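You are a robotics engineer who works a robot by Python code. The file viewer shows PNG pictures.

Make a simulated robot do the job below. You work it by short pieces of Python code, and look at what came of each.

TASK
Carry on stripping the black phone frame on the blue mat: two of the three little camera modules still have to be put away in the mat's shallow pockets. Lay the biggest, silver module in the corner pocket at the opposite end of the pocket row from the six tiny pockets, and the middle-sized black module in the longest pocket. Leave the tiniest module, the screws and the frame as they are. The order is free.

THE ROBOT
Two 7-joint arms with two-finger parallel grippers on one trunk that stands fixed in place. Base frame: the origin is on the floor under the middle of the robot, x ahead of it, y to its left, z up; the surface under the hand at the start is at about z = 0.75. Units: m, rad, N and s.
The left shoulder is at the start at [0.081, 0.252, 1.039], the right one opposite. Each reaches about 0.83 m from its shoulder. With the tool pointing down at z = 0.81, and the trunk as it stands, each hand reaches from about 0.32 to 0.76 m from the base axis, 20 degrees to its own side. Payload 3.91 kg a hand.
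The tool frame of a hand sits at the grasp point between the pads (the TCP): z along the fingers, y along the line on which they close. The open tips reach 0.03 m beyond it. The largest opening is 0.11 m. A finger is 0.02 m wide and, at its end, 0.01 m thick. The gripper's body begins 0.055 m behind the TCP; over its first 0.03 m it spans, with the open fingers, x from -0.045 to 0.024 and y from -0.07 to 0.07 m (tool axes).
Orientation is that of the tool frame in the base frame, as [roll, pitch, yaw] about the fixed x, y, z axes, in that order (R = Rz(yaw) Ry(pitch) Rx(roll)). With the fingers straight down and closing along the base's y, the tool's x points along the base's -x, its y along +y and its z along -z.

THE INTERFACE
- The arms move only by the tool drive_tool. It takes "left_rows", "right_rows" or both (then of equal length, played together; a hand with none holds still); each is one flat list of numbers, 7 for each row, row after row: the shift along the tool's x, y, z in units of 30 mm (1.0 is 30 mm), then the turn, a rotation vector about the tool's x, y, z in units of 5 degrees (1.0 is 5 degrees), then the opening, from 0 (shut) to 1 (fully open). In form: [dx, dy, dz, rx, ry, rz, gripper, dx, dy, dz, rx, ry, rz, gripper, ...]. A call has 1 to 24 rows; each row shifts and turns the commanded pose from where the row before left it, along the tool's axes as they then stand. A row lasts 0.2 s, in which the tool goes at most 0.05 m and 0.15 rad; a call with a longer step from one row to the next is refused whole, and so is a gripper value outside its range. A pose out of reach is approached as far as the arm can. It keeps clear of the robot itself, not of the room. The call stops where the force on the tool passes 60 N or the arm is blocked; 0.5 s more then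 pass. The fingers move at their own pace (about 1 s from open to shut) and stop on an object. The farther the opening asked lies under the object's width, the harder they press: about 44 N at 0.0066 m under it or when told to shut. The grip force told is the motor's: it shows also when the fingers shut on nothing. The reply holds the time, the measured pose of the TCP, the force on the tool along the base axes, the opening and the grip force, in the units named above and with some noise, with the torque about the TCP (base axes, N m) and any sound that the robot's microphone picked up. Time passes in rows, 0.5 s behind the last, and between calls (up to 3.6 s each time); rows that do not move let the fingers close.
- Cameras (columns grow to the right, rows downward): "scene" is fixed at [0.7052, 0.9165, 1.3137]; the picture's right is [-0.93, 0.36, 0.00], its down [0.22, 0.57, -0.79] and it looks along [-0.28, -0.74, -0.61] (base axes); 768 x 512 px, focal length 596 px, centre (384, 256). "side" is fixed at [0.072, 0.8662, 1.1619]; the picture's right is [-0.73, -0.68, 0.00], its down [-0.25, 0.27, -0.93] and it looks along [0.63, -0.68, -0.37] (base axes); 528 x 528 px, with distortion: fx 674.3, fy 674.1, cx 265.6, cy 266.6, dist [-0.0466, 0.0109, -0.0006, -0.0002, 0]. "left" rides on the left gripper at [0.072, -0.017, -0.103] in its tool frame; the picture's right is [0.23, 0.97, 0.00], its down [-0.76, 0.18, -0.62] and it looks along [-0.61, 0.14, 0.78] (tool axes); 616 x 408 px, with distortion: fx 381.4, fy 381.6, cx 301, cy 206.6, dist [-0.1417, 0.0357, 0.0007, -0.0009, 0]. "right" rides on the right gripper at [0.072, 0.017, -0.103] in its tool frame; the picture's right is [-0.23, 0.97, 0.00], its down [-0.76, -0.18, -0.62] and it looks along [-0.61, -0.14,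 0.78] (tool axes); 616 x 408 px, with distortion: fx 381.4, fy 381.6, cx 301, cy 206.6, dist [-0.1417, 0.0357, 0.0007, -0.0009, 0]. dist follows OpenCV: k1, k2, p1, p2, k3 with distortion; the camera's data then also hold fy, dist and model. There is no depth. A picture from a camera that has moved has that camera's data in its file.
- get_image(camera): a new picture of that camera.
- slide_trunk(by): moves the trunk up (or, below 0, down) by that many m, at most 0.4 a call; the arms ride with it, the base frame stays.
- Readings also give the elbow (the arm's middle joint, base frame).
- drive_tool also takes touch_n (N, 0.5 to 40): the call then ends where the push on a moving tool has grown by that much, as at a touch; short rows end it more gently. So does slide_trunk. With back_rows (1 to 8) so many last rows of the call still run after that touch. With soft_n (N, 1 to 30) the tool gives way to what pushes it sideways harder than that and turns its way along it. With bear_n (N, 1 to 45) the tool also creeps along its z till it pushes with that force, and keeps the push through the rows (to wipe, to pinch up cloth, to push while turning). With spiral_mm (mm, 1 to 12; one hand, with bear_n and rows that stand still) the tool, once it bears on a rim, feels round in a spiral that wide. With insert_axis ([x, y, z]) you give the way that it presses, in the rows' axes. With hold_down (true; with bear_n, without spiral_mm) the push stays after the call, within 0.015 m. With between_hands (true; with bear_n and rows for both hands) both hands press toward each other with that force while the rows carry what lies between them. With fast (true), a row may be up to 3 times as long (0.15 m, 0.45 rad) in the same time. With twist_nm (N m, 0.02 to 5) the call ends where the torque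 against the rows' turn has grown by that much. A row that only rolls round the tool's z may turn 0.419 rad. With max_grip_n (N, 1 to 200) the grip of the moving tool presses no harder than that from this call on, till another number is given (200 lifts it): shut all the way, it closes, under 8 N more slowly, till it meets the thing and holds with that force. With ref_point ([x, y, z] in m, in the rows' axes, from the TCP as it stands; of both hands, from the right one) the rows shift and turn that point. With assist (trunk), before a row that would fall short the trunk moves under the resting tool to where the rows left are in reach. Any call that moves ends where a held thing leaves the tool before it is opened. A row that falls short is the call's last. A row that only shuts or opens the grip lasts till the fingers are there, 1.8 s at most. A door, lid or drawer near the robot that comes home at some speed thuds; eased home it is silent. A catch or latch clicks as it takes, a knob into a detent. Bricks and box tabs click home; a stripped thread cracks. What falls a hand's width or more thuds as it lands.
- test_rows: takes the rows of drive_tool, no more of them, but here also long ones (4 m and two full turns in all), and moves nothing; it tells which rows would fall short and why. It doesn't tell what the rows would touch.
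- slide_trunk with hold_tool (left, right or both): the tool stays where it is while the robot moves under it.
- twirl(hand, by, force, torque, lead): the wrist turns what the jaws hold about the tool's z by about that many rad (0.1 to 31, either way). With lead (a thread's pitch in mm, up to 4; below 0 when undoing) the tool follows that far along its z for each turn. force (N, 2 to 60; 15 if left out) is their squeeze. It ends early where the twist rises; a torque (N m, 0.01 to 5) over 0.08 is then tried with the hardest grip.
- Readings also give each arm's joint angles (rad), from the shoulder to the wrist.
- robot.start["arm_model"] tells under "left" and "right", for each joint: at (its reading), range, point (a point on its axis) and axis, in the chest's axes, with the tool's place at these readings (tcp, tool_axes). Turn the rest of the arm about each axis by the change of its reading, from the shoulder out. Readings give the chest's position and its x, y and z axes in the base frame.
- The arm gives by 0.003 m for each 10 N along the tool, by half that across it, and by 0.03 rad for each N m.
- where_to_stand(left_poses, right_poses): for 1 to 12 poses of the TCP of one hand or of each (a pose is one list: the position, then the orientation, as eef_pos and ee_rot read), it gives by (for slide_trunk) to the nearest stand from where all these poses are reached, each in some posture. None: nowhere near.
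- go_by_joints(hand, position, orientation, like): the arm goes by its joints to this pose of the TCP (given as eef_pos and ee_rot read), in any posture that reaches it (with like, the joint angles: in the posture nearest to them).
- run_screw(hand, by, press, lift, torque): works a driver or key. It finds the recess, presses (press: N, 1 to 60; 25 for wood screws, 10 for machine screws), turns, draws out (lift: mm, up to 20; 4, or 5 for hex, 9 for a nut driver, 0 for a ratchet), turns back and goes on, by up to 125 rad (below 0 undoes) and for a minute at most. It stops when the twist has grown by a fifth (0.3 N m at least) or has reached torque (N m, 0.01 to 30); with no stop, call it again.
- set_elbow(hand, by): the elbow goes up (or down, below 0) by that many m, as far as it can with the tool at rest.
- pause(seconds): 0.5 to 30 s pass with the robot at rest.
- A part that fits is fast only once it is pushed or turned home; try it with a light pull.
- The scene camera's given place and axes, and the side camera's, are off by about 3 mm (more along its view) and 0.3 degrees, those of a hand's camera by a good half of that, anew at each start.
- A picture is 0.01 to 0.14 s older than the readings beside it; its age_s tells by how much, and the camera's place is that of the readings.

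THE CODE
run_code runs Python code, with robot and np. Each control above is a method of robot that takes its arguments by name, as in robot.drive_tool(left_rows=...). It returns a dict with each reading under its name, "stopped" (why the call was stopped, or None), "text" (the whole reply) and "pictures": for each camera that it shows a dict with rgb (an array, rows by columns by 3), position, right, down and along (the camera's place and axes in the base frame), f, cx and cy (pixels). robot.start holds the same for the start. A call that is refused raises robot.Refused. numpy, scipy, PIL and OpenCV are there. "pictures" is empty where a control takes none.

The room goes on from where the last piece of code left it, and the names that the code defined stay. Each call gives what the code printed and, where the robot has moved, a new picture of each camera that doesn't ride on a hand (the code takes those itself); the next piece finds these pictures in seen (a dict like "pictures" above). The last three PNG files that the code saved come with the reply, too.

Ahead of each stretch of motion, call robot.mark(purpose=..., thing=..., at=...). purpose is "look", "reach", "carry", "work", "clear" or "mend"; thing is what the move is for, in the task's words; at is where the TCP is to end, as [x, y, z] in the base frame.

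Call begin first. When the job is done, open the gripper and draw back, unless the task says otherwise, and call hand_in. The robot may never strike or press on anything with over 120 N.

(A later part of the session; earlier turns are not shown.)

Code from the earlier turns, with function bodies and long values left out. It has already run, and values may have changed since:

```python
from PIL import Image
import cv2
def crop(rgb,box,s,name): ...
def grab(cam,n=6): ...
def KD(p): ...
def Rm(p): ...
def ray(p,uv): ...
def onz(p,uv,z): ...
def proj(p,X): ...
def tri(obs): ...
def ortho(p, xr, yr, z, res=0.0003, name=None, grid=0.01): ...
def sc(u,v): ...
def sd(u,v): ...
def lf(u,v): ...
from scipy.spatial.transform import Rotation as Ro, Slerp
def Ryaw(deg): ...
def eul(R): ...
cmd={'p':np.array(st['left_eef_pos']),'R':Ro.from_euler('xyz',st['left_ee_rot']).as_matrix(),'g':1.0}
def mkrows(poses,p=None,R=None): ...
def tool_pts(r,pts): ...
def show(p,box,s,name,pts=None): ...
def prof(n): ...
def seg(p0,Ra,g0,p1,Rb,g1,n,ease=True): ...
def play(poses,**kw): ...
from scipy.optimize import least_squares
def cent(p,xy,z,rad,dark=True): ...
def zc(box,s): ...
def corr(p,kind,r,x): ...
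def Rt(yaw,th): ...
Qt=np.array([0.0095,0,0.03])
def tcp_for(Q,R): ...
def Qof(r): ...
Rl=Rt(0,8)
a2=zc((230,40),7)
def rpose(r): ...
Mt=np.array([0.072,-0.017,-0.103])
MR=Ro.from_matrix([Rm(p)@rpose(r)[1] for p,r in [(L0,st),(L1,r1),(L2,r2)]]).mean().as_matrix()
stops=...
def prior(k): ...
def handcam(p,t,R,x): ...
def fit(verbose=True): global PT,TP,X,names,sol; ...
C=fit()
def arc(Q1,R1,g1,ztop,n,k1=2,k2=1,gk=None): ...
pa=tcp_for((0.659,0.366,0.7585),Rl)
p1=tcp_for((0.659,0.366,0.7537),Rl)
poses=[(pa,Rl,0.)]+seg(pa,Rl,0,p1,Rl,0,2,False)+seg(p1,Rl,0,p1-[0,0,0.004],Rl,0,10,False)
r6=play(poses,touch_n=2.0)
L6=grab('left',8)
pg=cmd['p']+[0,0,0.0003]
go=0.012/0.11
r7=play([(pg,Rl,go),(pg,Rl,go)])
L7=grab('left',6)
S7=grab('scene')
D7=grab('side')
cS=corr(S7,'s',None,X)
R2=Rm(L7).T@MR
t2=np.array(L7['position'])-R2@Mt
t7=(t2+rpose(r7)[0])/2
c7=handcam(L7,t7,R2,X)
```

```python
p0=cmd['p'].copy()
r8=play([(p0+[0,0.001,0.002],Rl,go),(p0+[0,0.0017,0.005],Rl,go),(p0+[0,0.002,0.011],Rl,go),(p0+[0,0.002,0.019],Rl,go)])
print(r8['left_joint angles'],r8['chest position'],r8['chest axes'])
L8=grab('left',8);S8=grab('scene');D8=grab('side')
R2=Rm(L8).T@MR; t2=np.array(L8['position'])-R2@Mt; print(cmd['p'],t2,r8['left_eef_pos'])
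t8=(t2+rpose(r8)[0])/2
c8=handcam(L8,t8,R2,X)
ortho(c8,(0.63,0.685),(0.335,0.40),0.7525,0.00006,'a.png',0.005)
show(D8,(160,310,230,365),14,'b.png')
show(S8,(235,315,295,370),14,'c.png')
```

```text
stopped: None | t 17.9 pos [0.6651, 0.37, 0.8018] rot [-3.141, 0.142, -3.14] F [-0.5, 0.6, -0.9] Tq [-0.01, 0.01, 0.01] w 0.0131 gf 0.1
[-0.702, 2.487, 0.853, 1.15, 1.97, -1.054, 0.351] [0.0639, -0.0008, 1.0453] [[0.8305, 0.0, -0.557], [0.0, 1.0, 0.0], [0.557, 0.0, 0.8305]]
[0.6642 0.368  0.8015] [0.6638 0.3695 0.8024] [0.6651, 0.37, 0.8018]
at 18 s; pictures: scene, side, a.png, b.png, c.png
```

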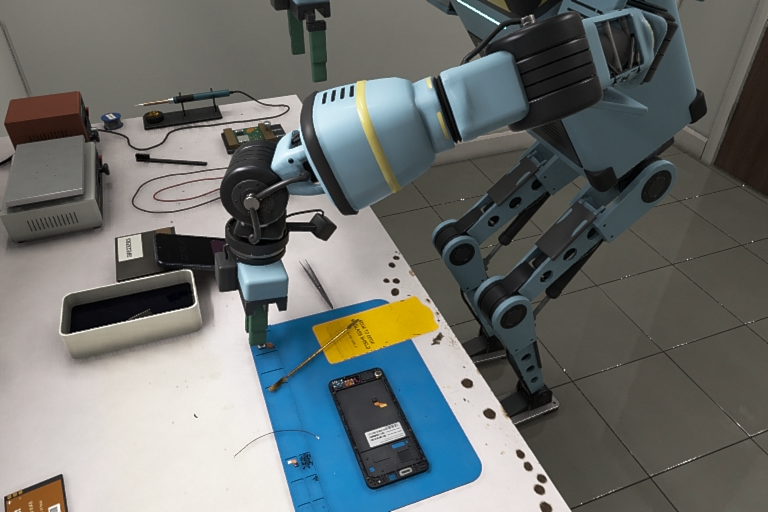

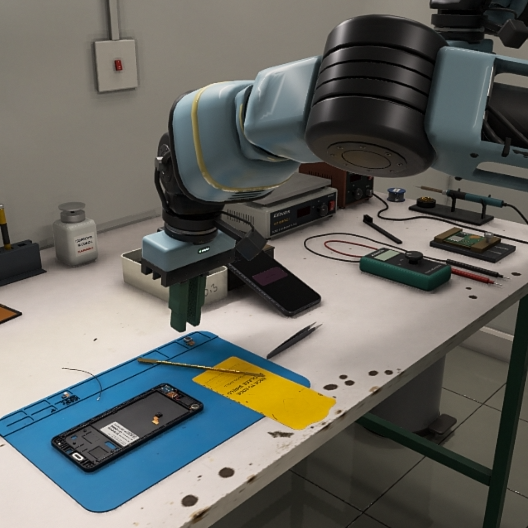

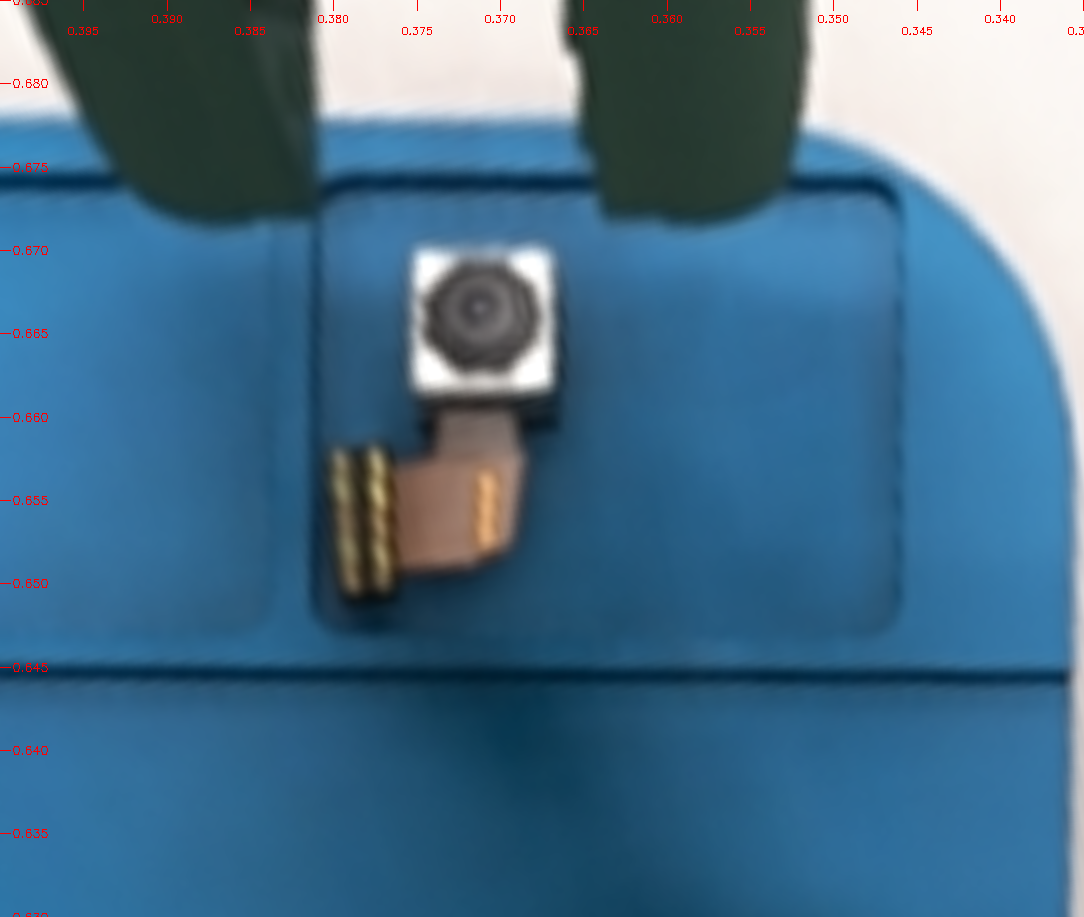

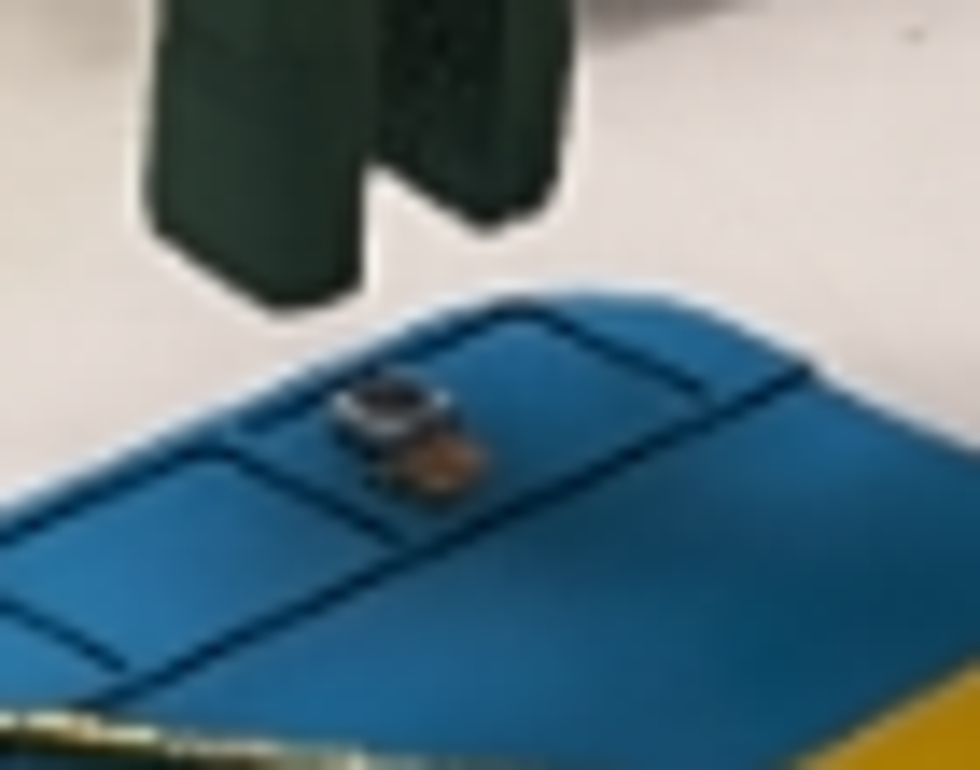

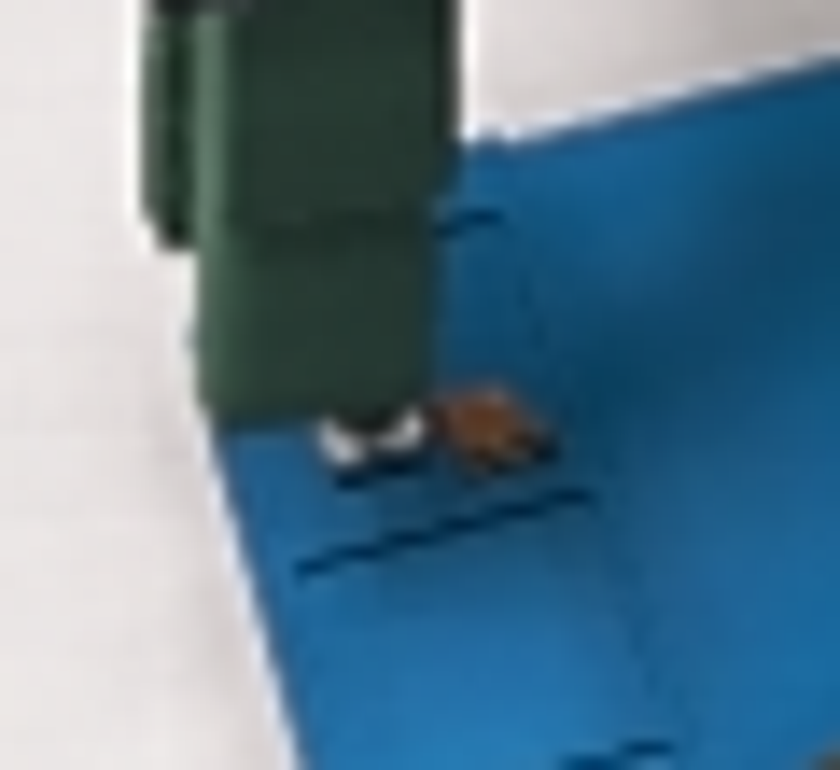

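```python
def shift(cA,cB,xr,yr,z):
    A=ortho(cA,xr,yr,z,0.0001,None,0).astype(np.float32).mean(2);B=ortho(cB,xr,yr,z,0.0001,None,0).astype(np.float32).mean(2)
    m=80; res=cv2.matchTemplate(B,A[m:-m,m:-m],cv2.TM_CCOEFF_NORMED); _,mx,_,loc=cv2.minMaxLoc(res)
    return -(loc[1]-m)*1e-4,-(loc[0]-m)*1e-4,mx
cS8=corr(S8,'s',None,X);cD8=corr(D8,'d',None,X)
s1=shift(C['S0'],cS8,(0.535,0.572),(0.49,0.532),0.754);s2=shift(C['D0'],cD8,(0.535,0.572),(0.49,0.532),0.754);print(s1,s2)
dm=(np.array(s1[:2])+s2[:2])/2
Bc=np.array([0.5568,0.5070])+dm; print(Bc)
Rb=Rt(-88,6); Rl2=Rt(0,6)
Qb=np.array([Bc[0]-0.0001,Bc[1]+0.0035,0.7615])
poses=arc(Qb,Rb,0.010/0.11,0.783,15,k1=0,k2=0)
rest=[(tcp_for(Qb-[0,0,0.009],Rb),Rb,.1),(tcp_for(Qb+[0,0,0.02],Rb),Rb,.1),(tcp_for((0.659,0.476,0.78),Rl2),Rl2,.1),(tcp_for((0.659,0.476,0.75),Rl2),Rl2,.1),(tcp_for((0.672,0.476,0.75),Rl2),Rl2,.1)]
t=robot.test_rows(left_rows=mkrows(poses+rest));print(t['text'])
print(np.abs(np.array(mkrows(poses)).reshape(-1,7)).max(0))
```

```text
(0.0012000000000000001, -0.0036000000000000003, 0.9965886473655701) (0.0012000000000000001, -0.0036000000000000003, 0.9894722104072571)
[0.558  0.5034]
every row is in reach
[0.4731 0.3004 0.3342 0.1787 0.0265 1.4558 0.1087]
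at 18 s; pictures: scene, side
```

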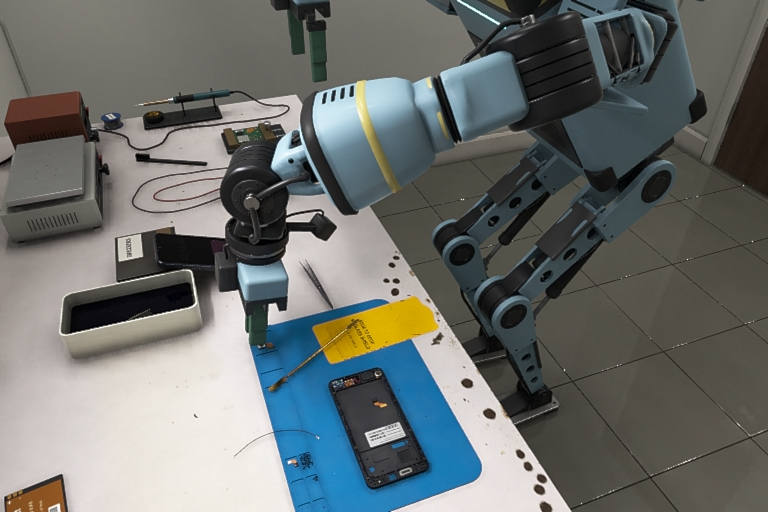

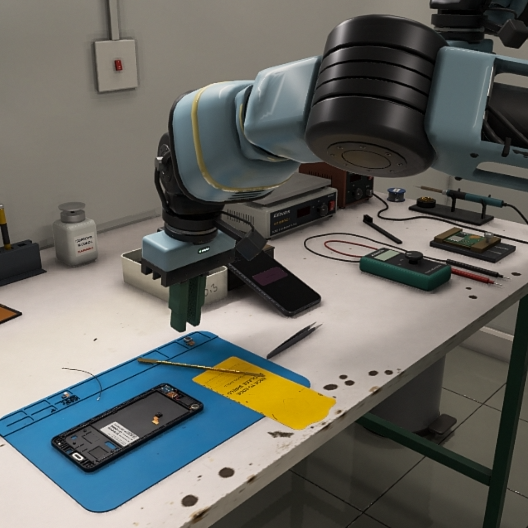

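```python
cmd['p']=np.array([0.6643,0.3690,0.8018])
Qb[2]=0.7625
poses=arc(Qb,Rb,0.0098/0.11,0.783,16,k1=0,k2=1)
robot.mark(purpose='reach',thing='middle-sized black camera module',at=tcp_for((Qb[0],Qb[1],0.7535),Rb).tolist())
r9=play(poses); print(Qof(r9),r9['left_joint angles'],r9['chest position'],r9['chest axes'])
L9=grab('left',8);S9=grab('scene');D9=grab('side')
show(L9,(230,40,400,210),7,'a.png');show(D9,(110,365,200,450),11,'b.png')
stops['9']=dict(r=r9,p=L9,c=(cmd['p'].copy(),cmd['R'].copy())); t9,R9,ts=prior('9'); print(ts); del stops['9']
c9=handcam(L9,t9,R9,X)
ortho(c9,(0.535,0.58),(0.48,0.53),0.7535,0.00005,'c.png',0.002);
```

```text
stopped: None | t 21.4 pos [0.5568, 0.5013, 0.7932] rot [3.137, 0.104, 1.608] F [-0.3, -0.1, -0.5] Tq [-0.02, 0.0, 0.0] w 0.0102 gf 0.1
[0.5567 0.5076 0.7624] [-0.682, 2.073, 0.934, 1.29, 1.929, -1.237, -1.429] [0.0638, -0.0008, 1.0453] [[0.8305, 0.0, -0.557], [0.0, 1.0, 0.0], [0.557, 0.0, 0.8305]]
[array([0.5568, 0.5013, 0.7932]), array([0.5566, 0.502 , 0.7939]), array([0.5581, 0.5006, 0.7933])]
at 21 s; pictures: scene, side, a.png, b.png, c.png
```

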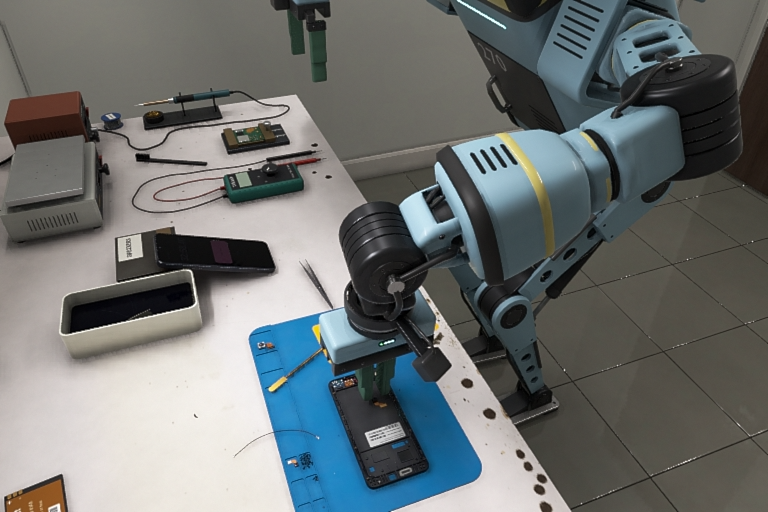

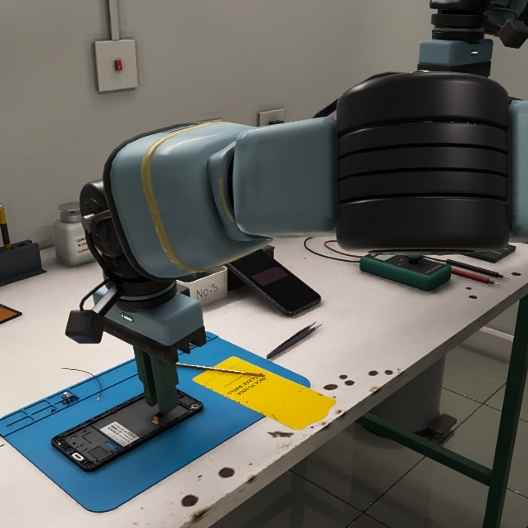

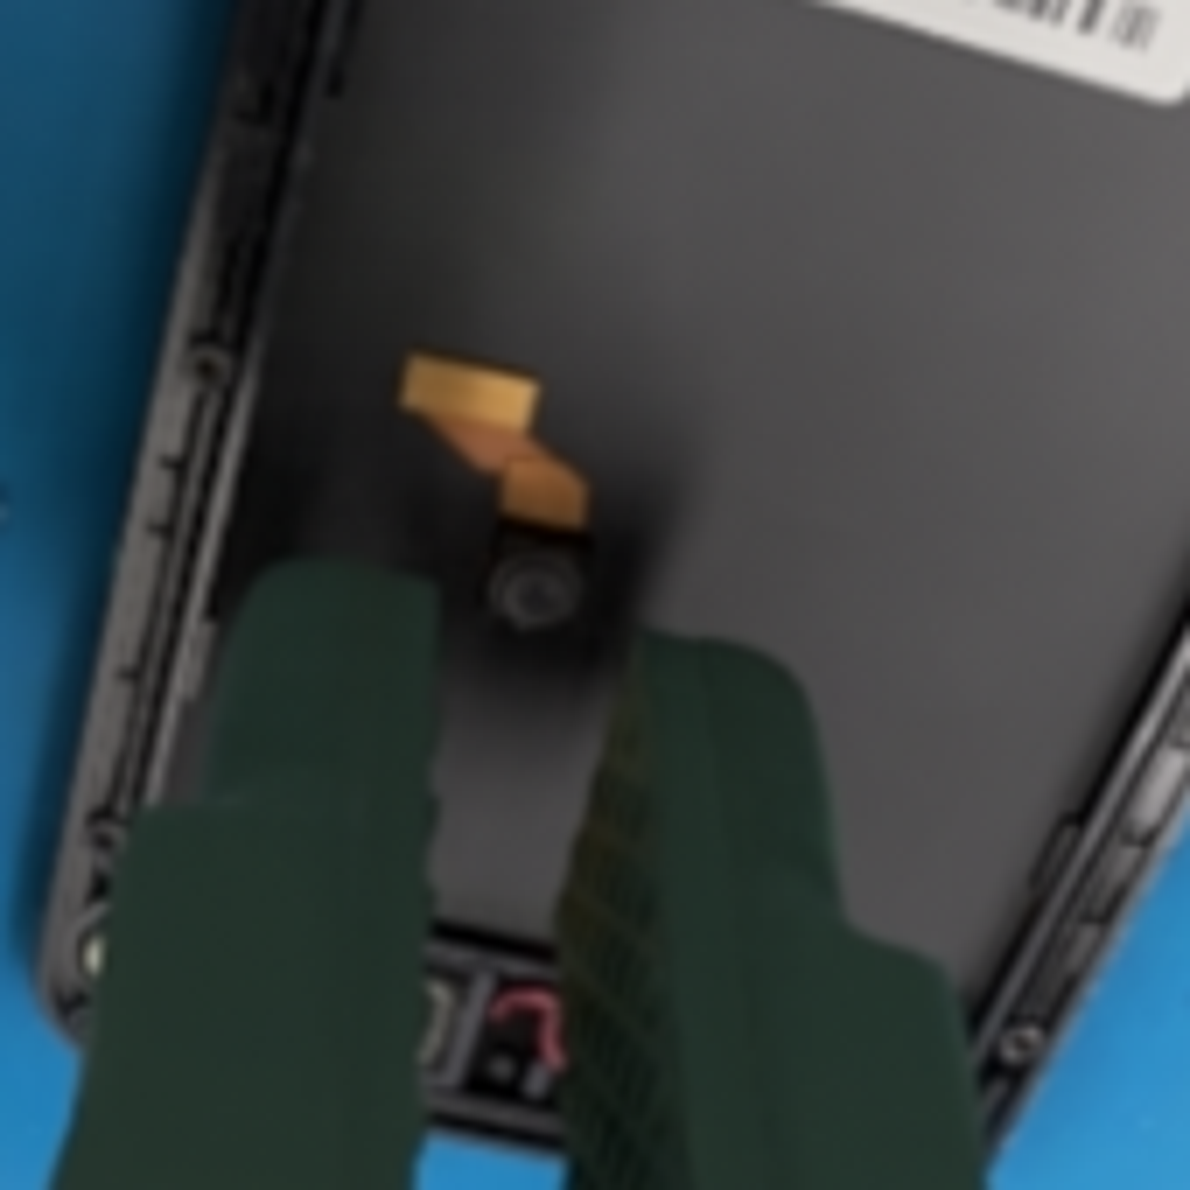

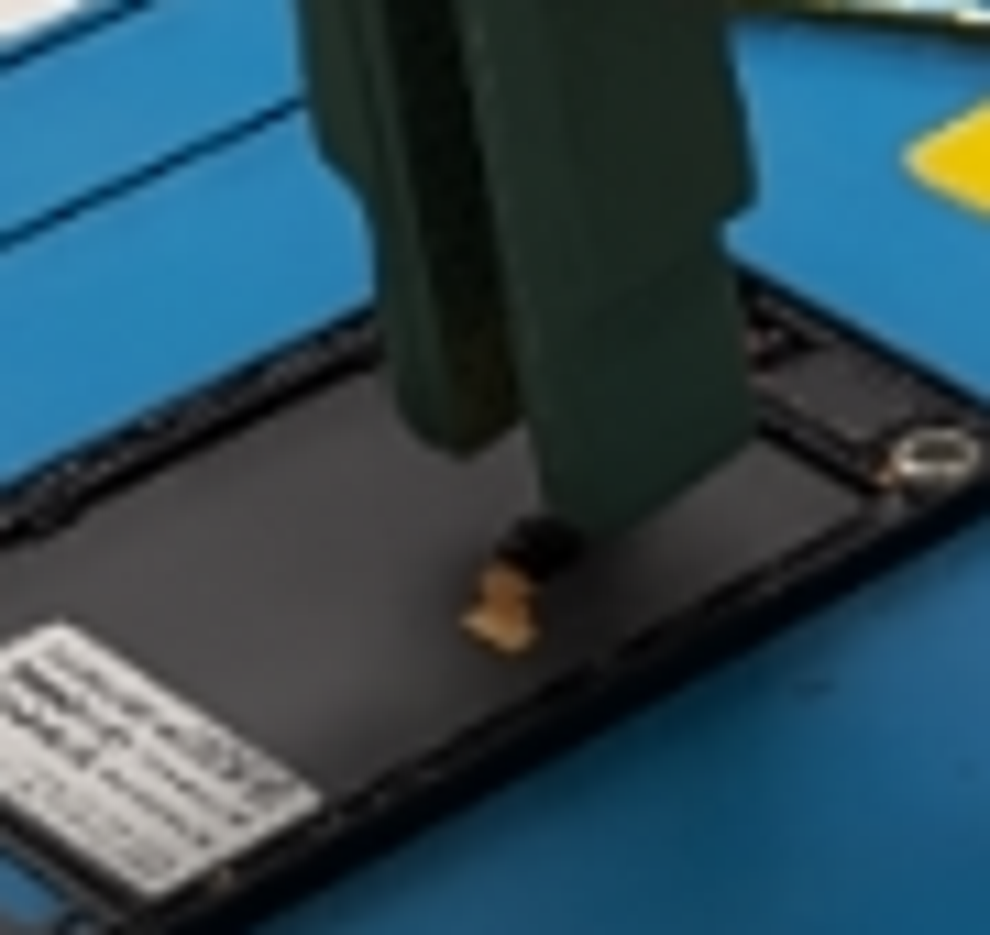

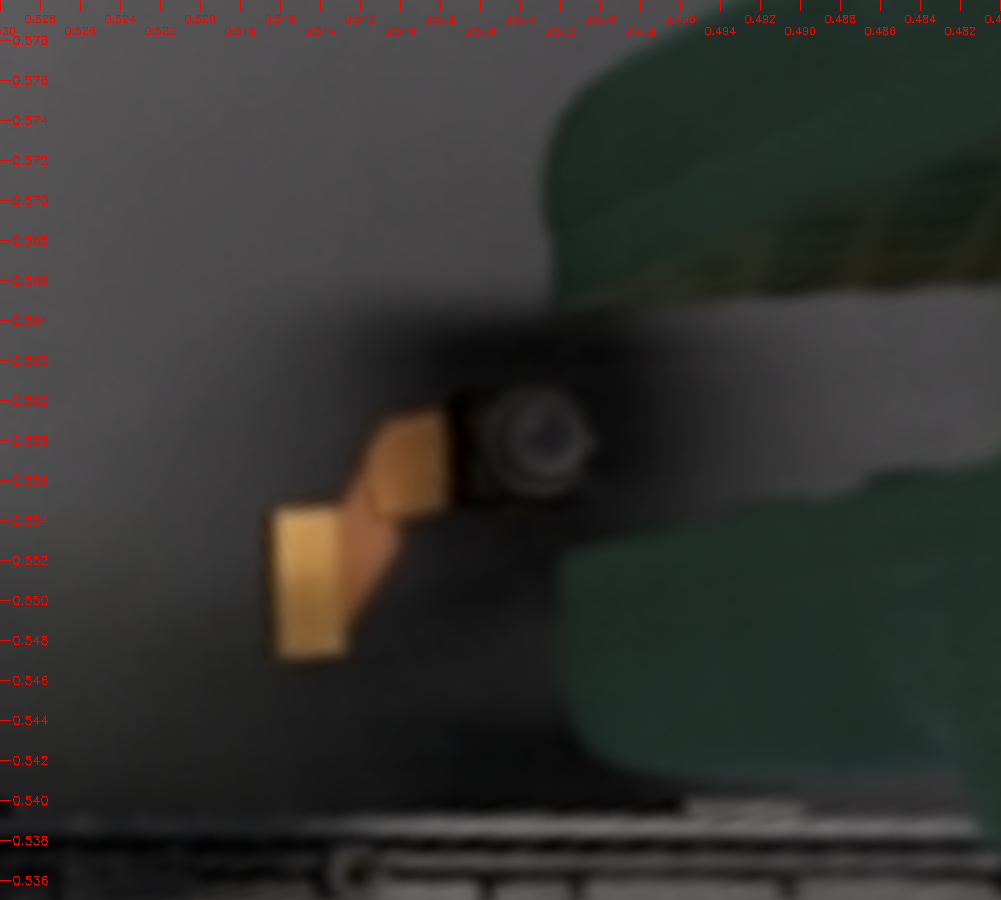

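```python
lens=onz(c9,a2(537,594),0.7559); con=onz(c9,a2(470,392),0.7534); Q9=t9+R9@Qt
print(lens,con,Q9)
tgt=np.array([lens[0]-0.0001,lens[1]+0.0034,0.7550]); d=tgt-Q9; print(d)
assert np.abs(d[:2]).max()<0.002
p1=cmd['p']+d; g0=cmd['g']
poses=[(p1+[0,0,0.005],Rb,g0)]+seg(p1+[0,0,0.005],Rb,g0,p1,Rb,g0,2,False)+seg(p1,Rb,g0,p1-[0,0,0.0042],Rb,g0,12,False)
r10=play(poses,touch_n=2.0); print(Qof(r10),r10['chest position'])
L10=grab('left',8)
im=L10['rgb'].astype(float);L10b=dict(L10);L10b['rgb']=np.clip(255*(im/255)**0.55,0,255).astype(np.uint8)
show(L10b,(230,40,400,210),7,'a.png')
```

```text
[0.5578 0.5043 0.7559] [0.551  0.5146 0.7534] [0.557  0.5077 0.7627]
[ 0.0006  0.0001 -0.0077]
stopped: stopped in row 14 (left hand): the force on the tool changed by as much as was asked; the commanded pose now lies on the row's line, as far along as the tool got | t 24.8 pos [0.558, 0.4984, 0.7847] rot [3.137, 0.104, 1.608] F [0.0, 0.0, 0.7] Tq [0.0, -0.03, -0.01] w 0.0102 gf 0.1
[0.5579 0.5047 0.7539] [0.0638, -0.0008, 1.0453]
at 25 s; pictures: scene, side, a.png
```

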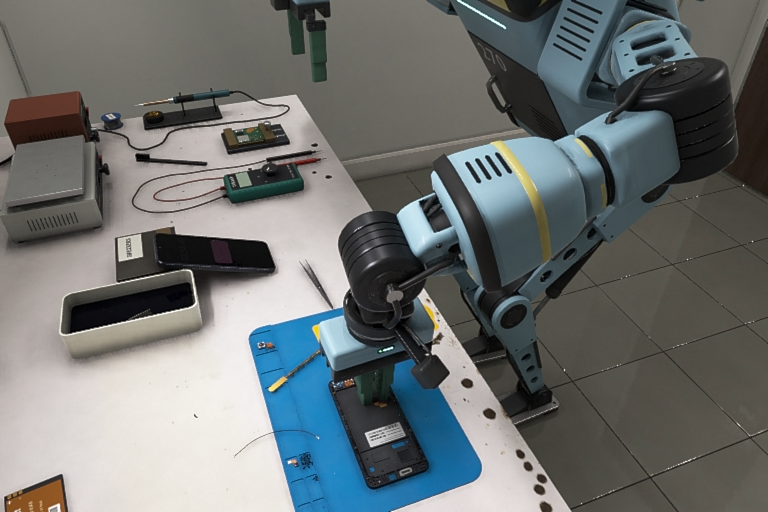

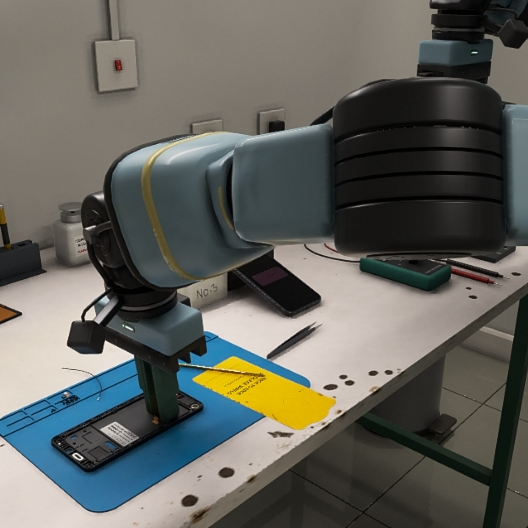

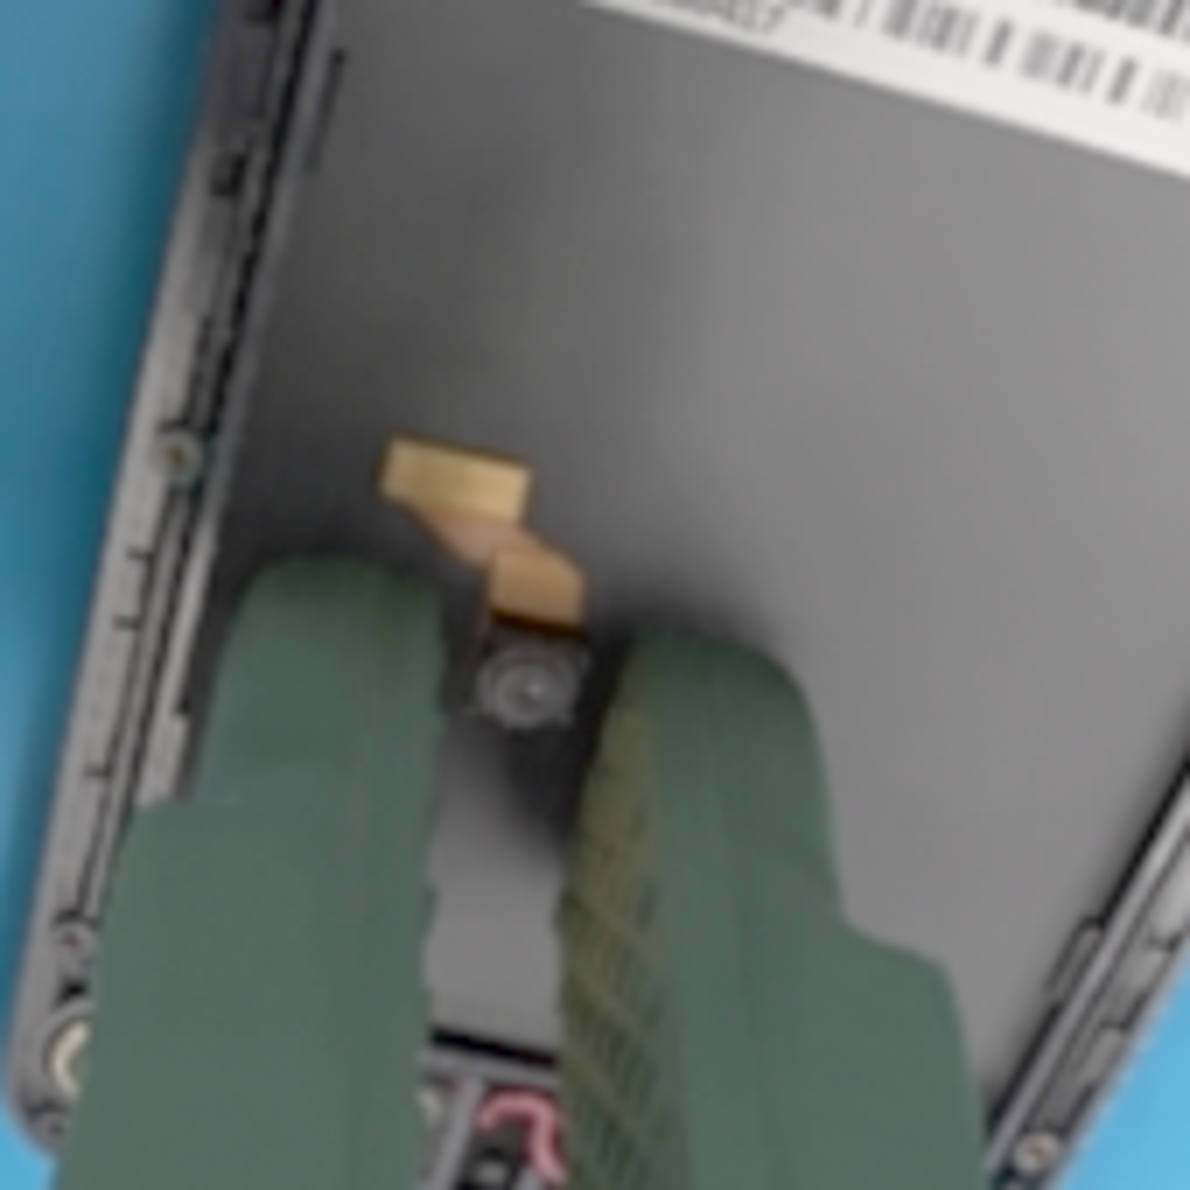

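```python
R2=Rm(L10).T@MR; t2=np.array(L10['position'])-R2@Mt; print(t2,t2+R2@Qt)
pts9=[(a2(537,594),0.7559),(a2(470,392),0.7534),(a2(207,367),0.7554),(a2(1021,1043),0.7554),(a2(103,838),0.7554)]
uv10=[a2(527,688),a2(456,480),a2(178,456),a2(1040,1153),a2(73,943)]
W=np.array([onz(c9,u,z) for u,z in pts9])
f=lambda t:(proj(handcam(L10,t,R9,X),W)-np.array(uv10)).ravel()
s=least_squares(f,t9-[0,0,0.009],x_scale=1e-3); t10=s.x; print(t10,'Q',t10+R9@Qt,s.fun.round(1))
c10=handcam(L10b,t10,R9,X)
ortho(c10,(0.535,0.58),(0.48,0.53),0.753,0.00005,'a.png',0.002);
```

```text
[0.5578 0.501  0.7848] [0.5577 0.5074 0.754 ]
[0.5577 0.5005 0.782 ] Q [0.5576 0.5069 0.7512] [ 0.3  0.5  0.2 -0.  -0.2 -0.1 -0.1 -0.3 -0.2 -0.2]
at 25 s; pictures: a.png
```

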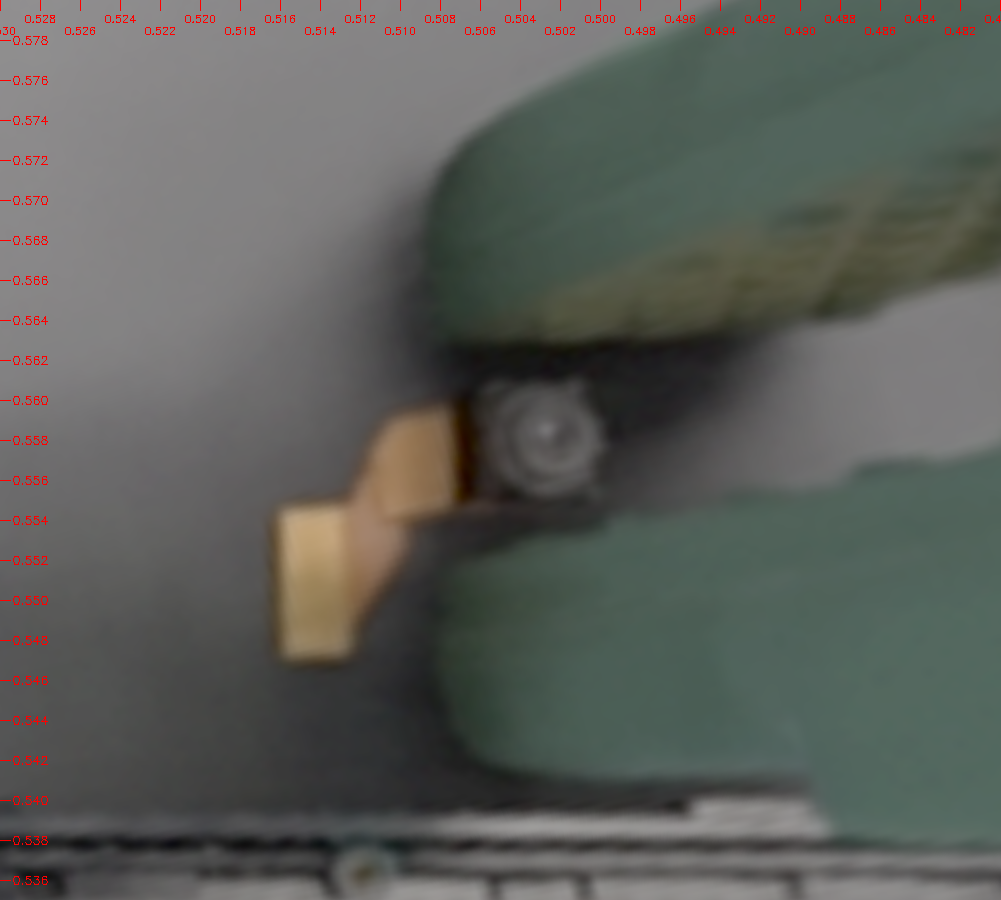

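```python
A=ortho(C['L3'],(0.528,0.606),(0.495,0.55),0.7554,0.0001,'a.png',0.005)
R10=Ro.from_matrix([R2,rpose(r10)[1],Rb]).mean().as_matrix()
c10=handcam(L10,t10+[0,0.001,0.0023],R10,X)
B=ortho(c10,(0.529,0.607),(0.492,0.547),0.7554,0.0001,'b.png',0.005)
Image.fromarray(np.clip(255*(np.hstack([A,B])/255.)**0.6,0,255).astype(np.uint8)).save('c.png')
import os; os.remove('a.png');os.remove('b.png')
```

```text
at 25 s; pictures: c.png
```

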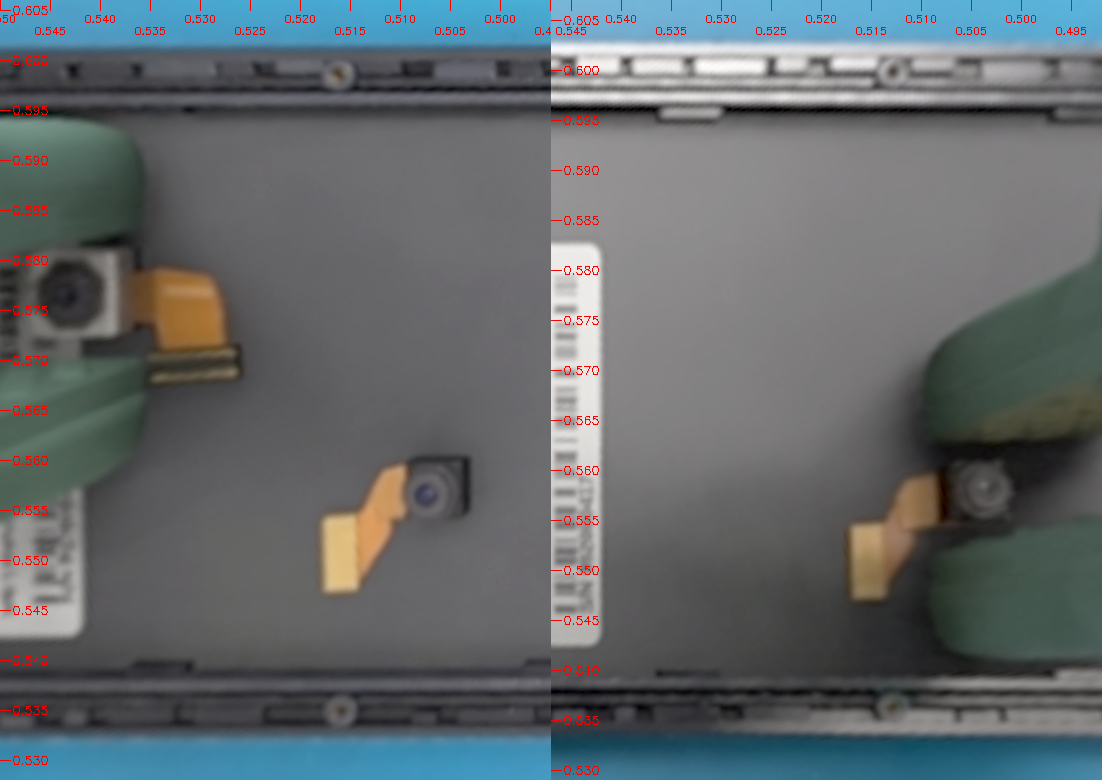

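```python
cmd['p']=np.array([0.5578,0.5010,0.7843]);cmd['R']=Rb
pg=cmd['p']+[0,0,0.0003]
r11=play([(pg,Rb,g0),(pg,Rb,0.0),(pg,Rb,0.0),(pg,Rb,0.0)],max_grip_n=8); print(r11['chest position'])
def bright(p,gm=0.6):
    q=dict(p);q['rgb']=np.clip(255*(p['rgb']/255.)**gm,0,255).astype(np.uint8);return q
L11=grab('left',8)
show(bright(L11),(230,40,400,210),7,'a.png')
ortho(cS8,(0.625,0.69),(0.42,0.56),0.753,0.00012,'b.png',0.01);
```

```text
stopped: None | t 26.0 pos [0.5579, 0.4985, 0.785] rot [3.14, 0.101, 1.603] F [-0.2, 0.3, 0.8] Tq [-0.01, 0.03, 0.01] w 0.0052 gf 9.6
[0.0639, -0.0008, 1.0453]
at 26 s; pictures: scene, side, a.png, b.png
```

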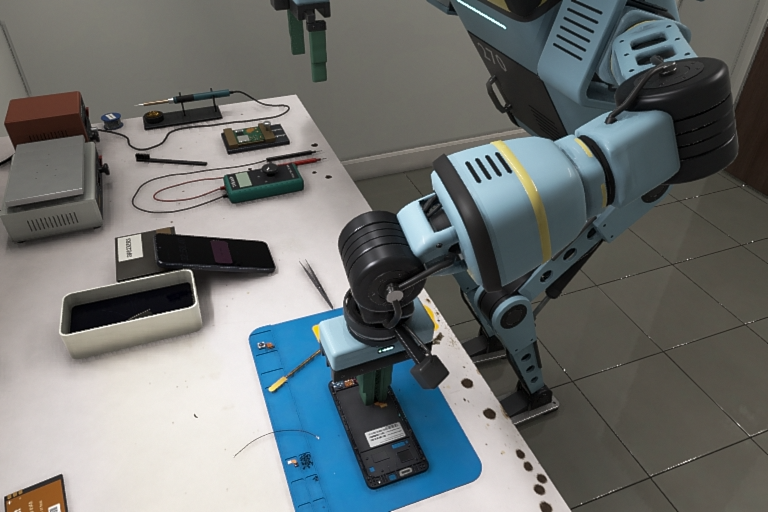

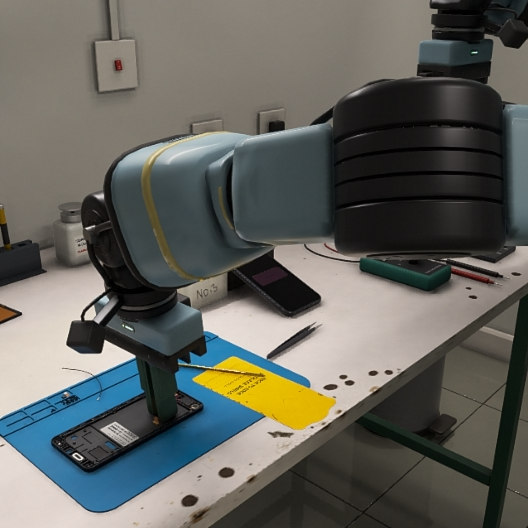

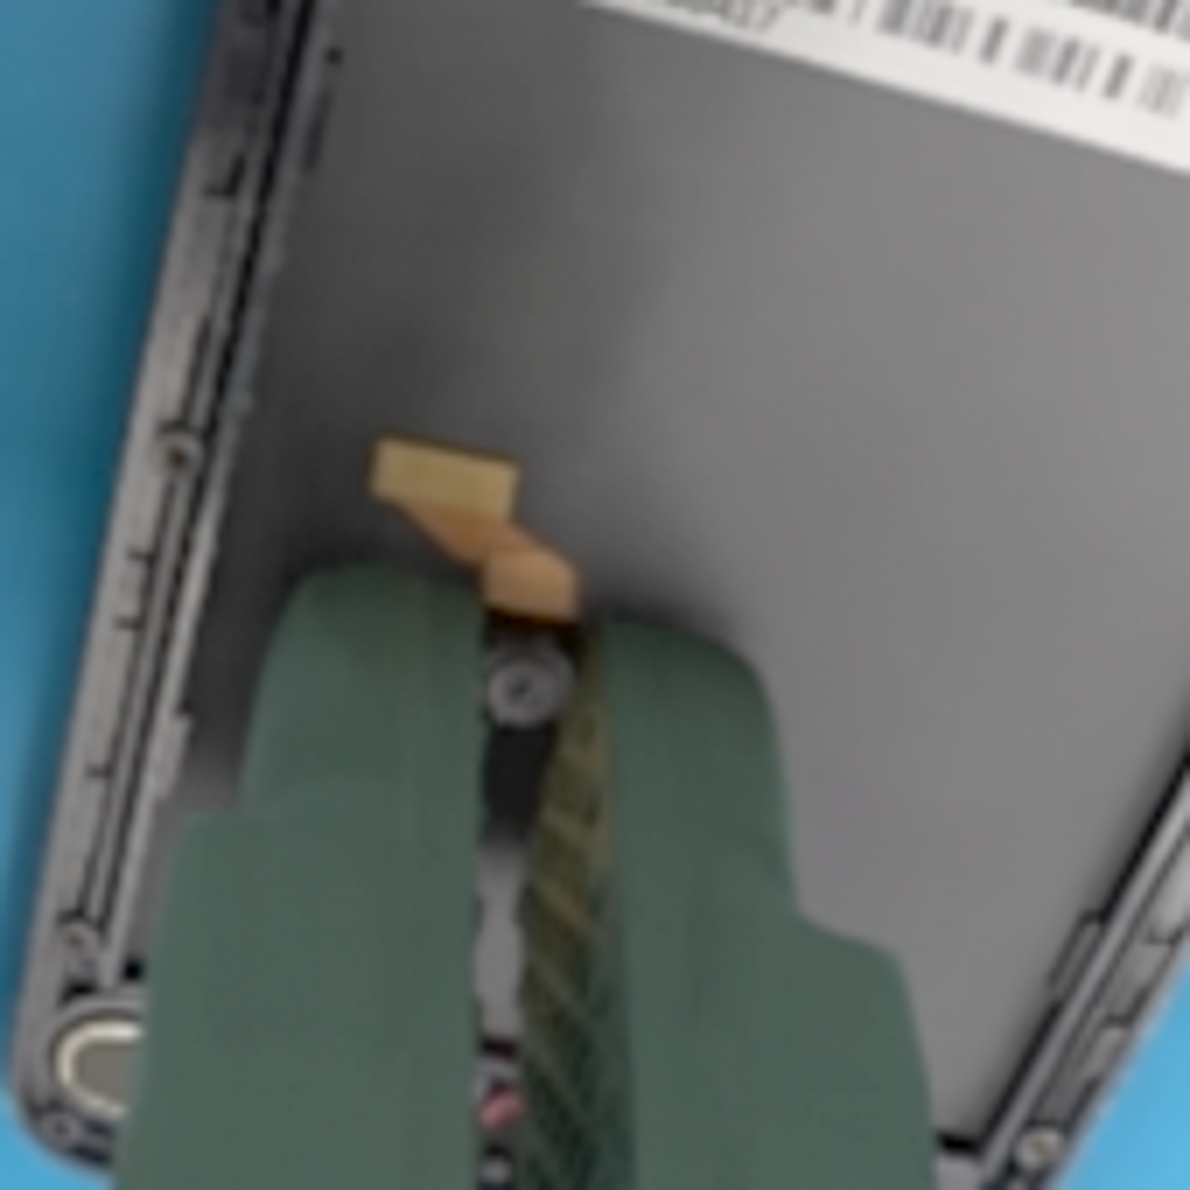

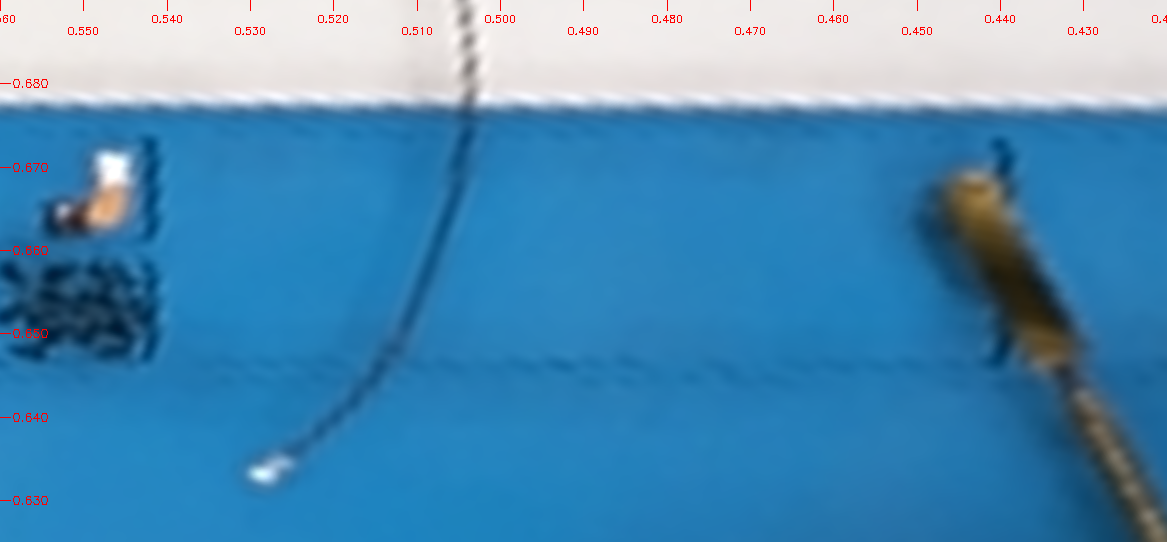

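```python
poses=arc((0.6595,0.476,0.7625),Rl2,0.0,0.782,17)
t=robot.test_rows(left_rows=mkrows(poses+[(tcp_for((0.6595,0.476,0.749),Rl2),Rl2,0.)]));print(t['text'])
if 'every row' in t['text']:
    robot.mark(purpose='carry',thing='middle-sized black camera module',at=tcp_for((0.6595,0.476,0.752),Rl2).tolist())
    r12=play(poses); print(Qof(r12),r12['left_joint angles'],r12['chest position'],r12['chest axes'])
    L12=grab('left',8)
    Image.fromarray(L12['rgb']).resize((1232,816),Image.BICUBIC).save('a.png')
    show(bright(L12),(230,40,400,210),7,'b.png')
    stops['x']=dict(r=r12,p=L12,c=(cmd['p'].copy(),cmd['R'].copy())); t12,R12,ts=prior('x'); print(ts); del stops['x']
    c12=handcam(L12,t12,R12,X); print(t12+R12@Qt)
    ortho(c12,(0.625,0.69),(0.43,0.53),0.7525,0.00008,'c.png',0.005);
```

```text
every row is in reach
stopped: None | t 29.7 pos [0.6667, 0.4756, 0.7935] rot [3.139, 0.104, -3.139] F [0.2, 0.0, -0.1] Tq [0.01, 0.04, 0.02] w 0.0052 gf 10.0
[0.6604 0.4757 0.7627] [-0.794, 2.447, 0.85, 0.831, 2.1, -1.143, -0.002] [0.0639, -0.0008, 1.0453] [[0.8305, -0.0001, -0.557], [0.0, 1.0, 0.0], [0.557, 0.0, 0.8305]]
[array([0.6667, 0.4756, 0.7935]), array([0.6668, 0.4755, 0.7929]), array([0.6658, 0.476 , 0.7933])]
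[0.6601 0.4758 0.7624]
at 30 s; pictures: scene, side, a.png, b.png, c.png
```

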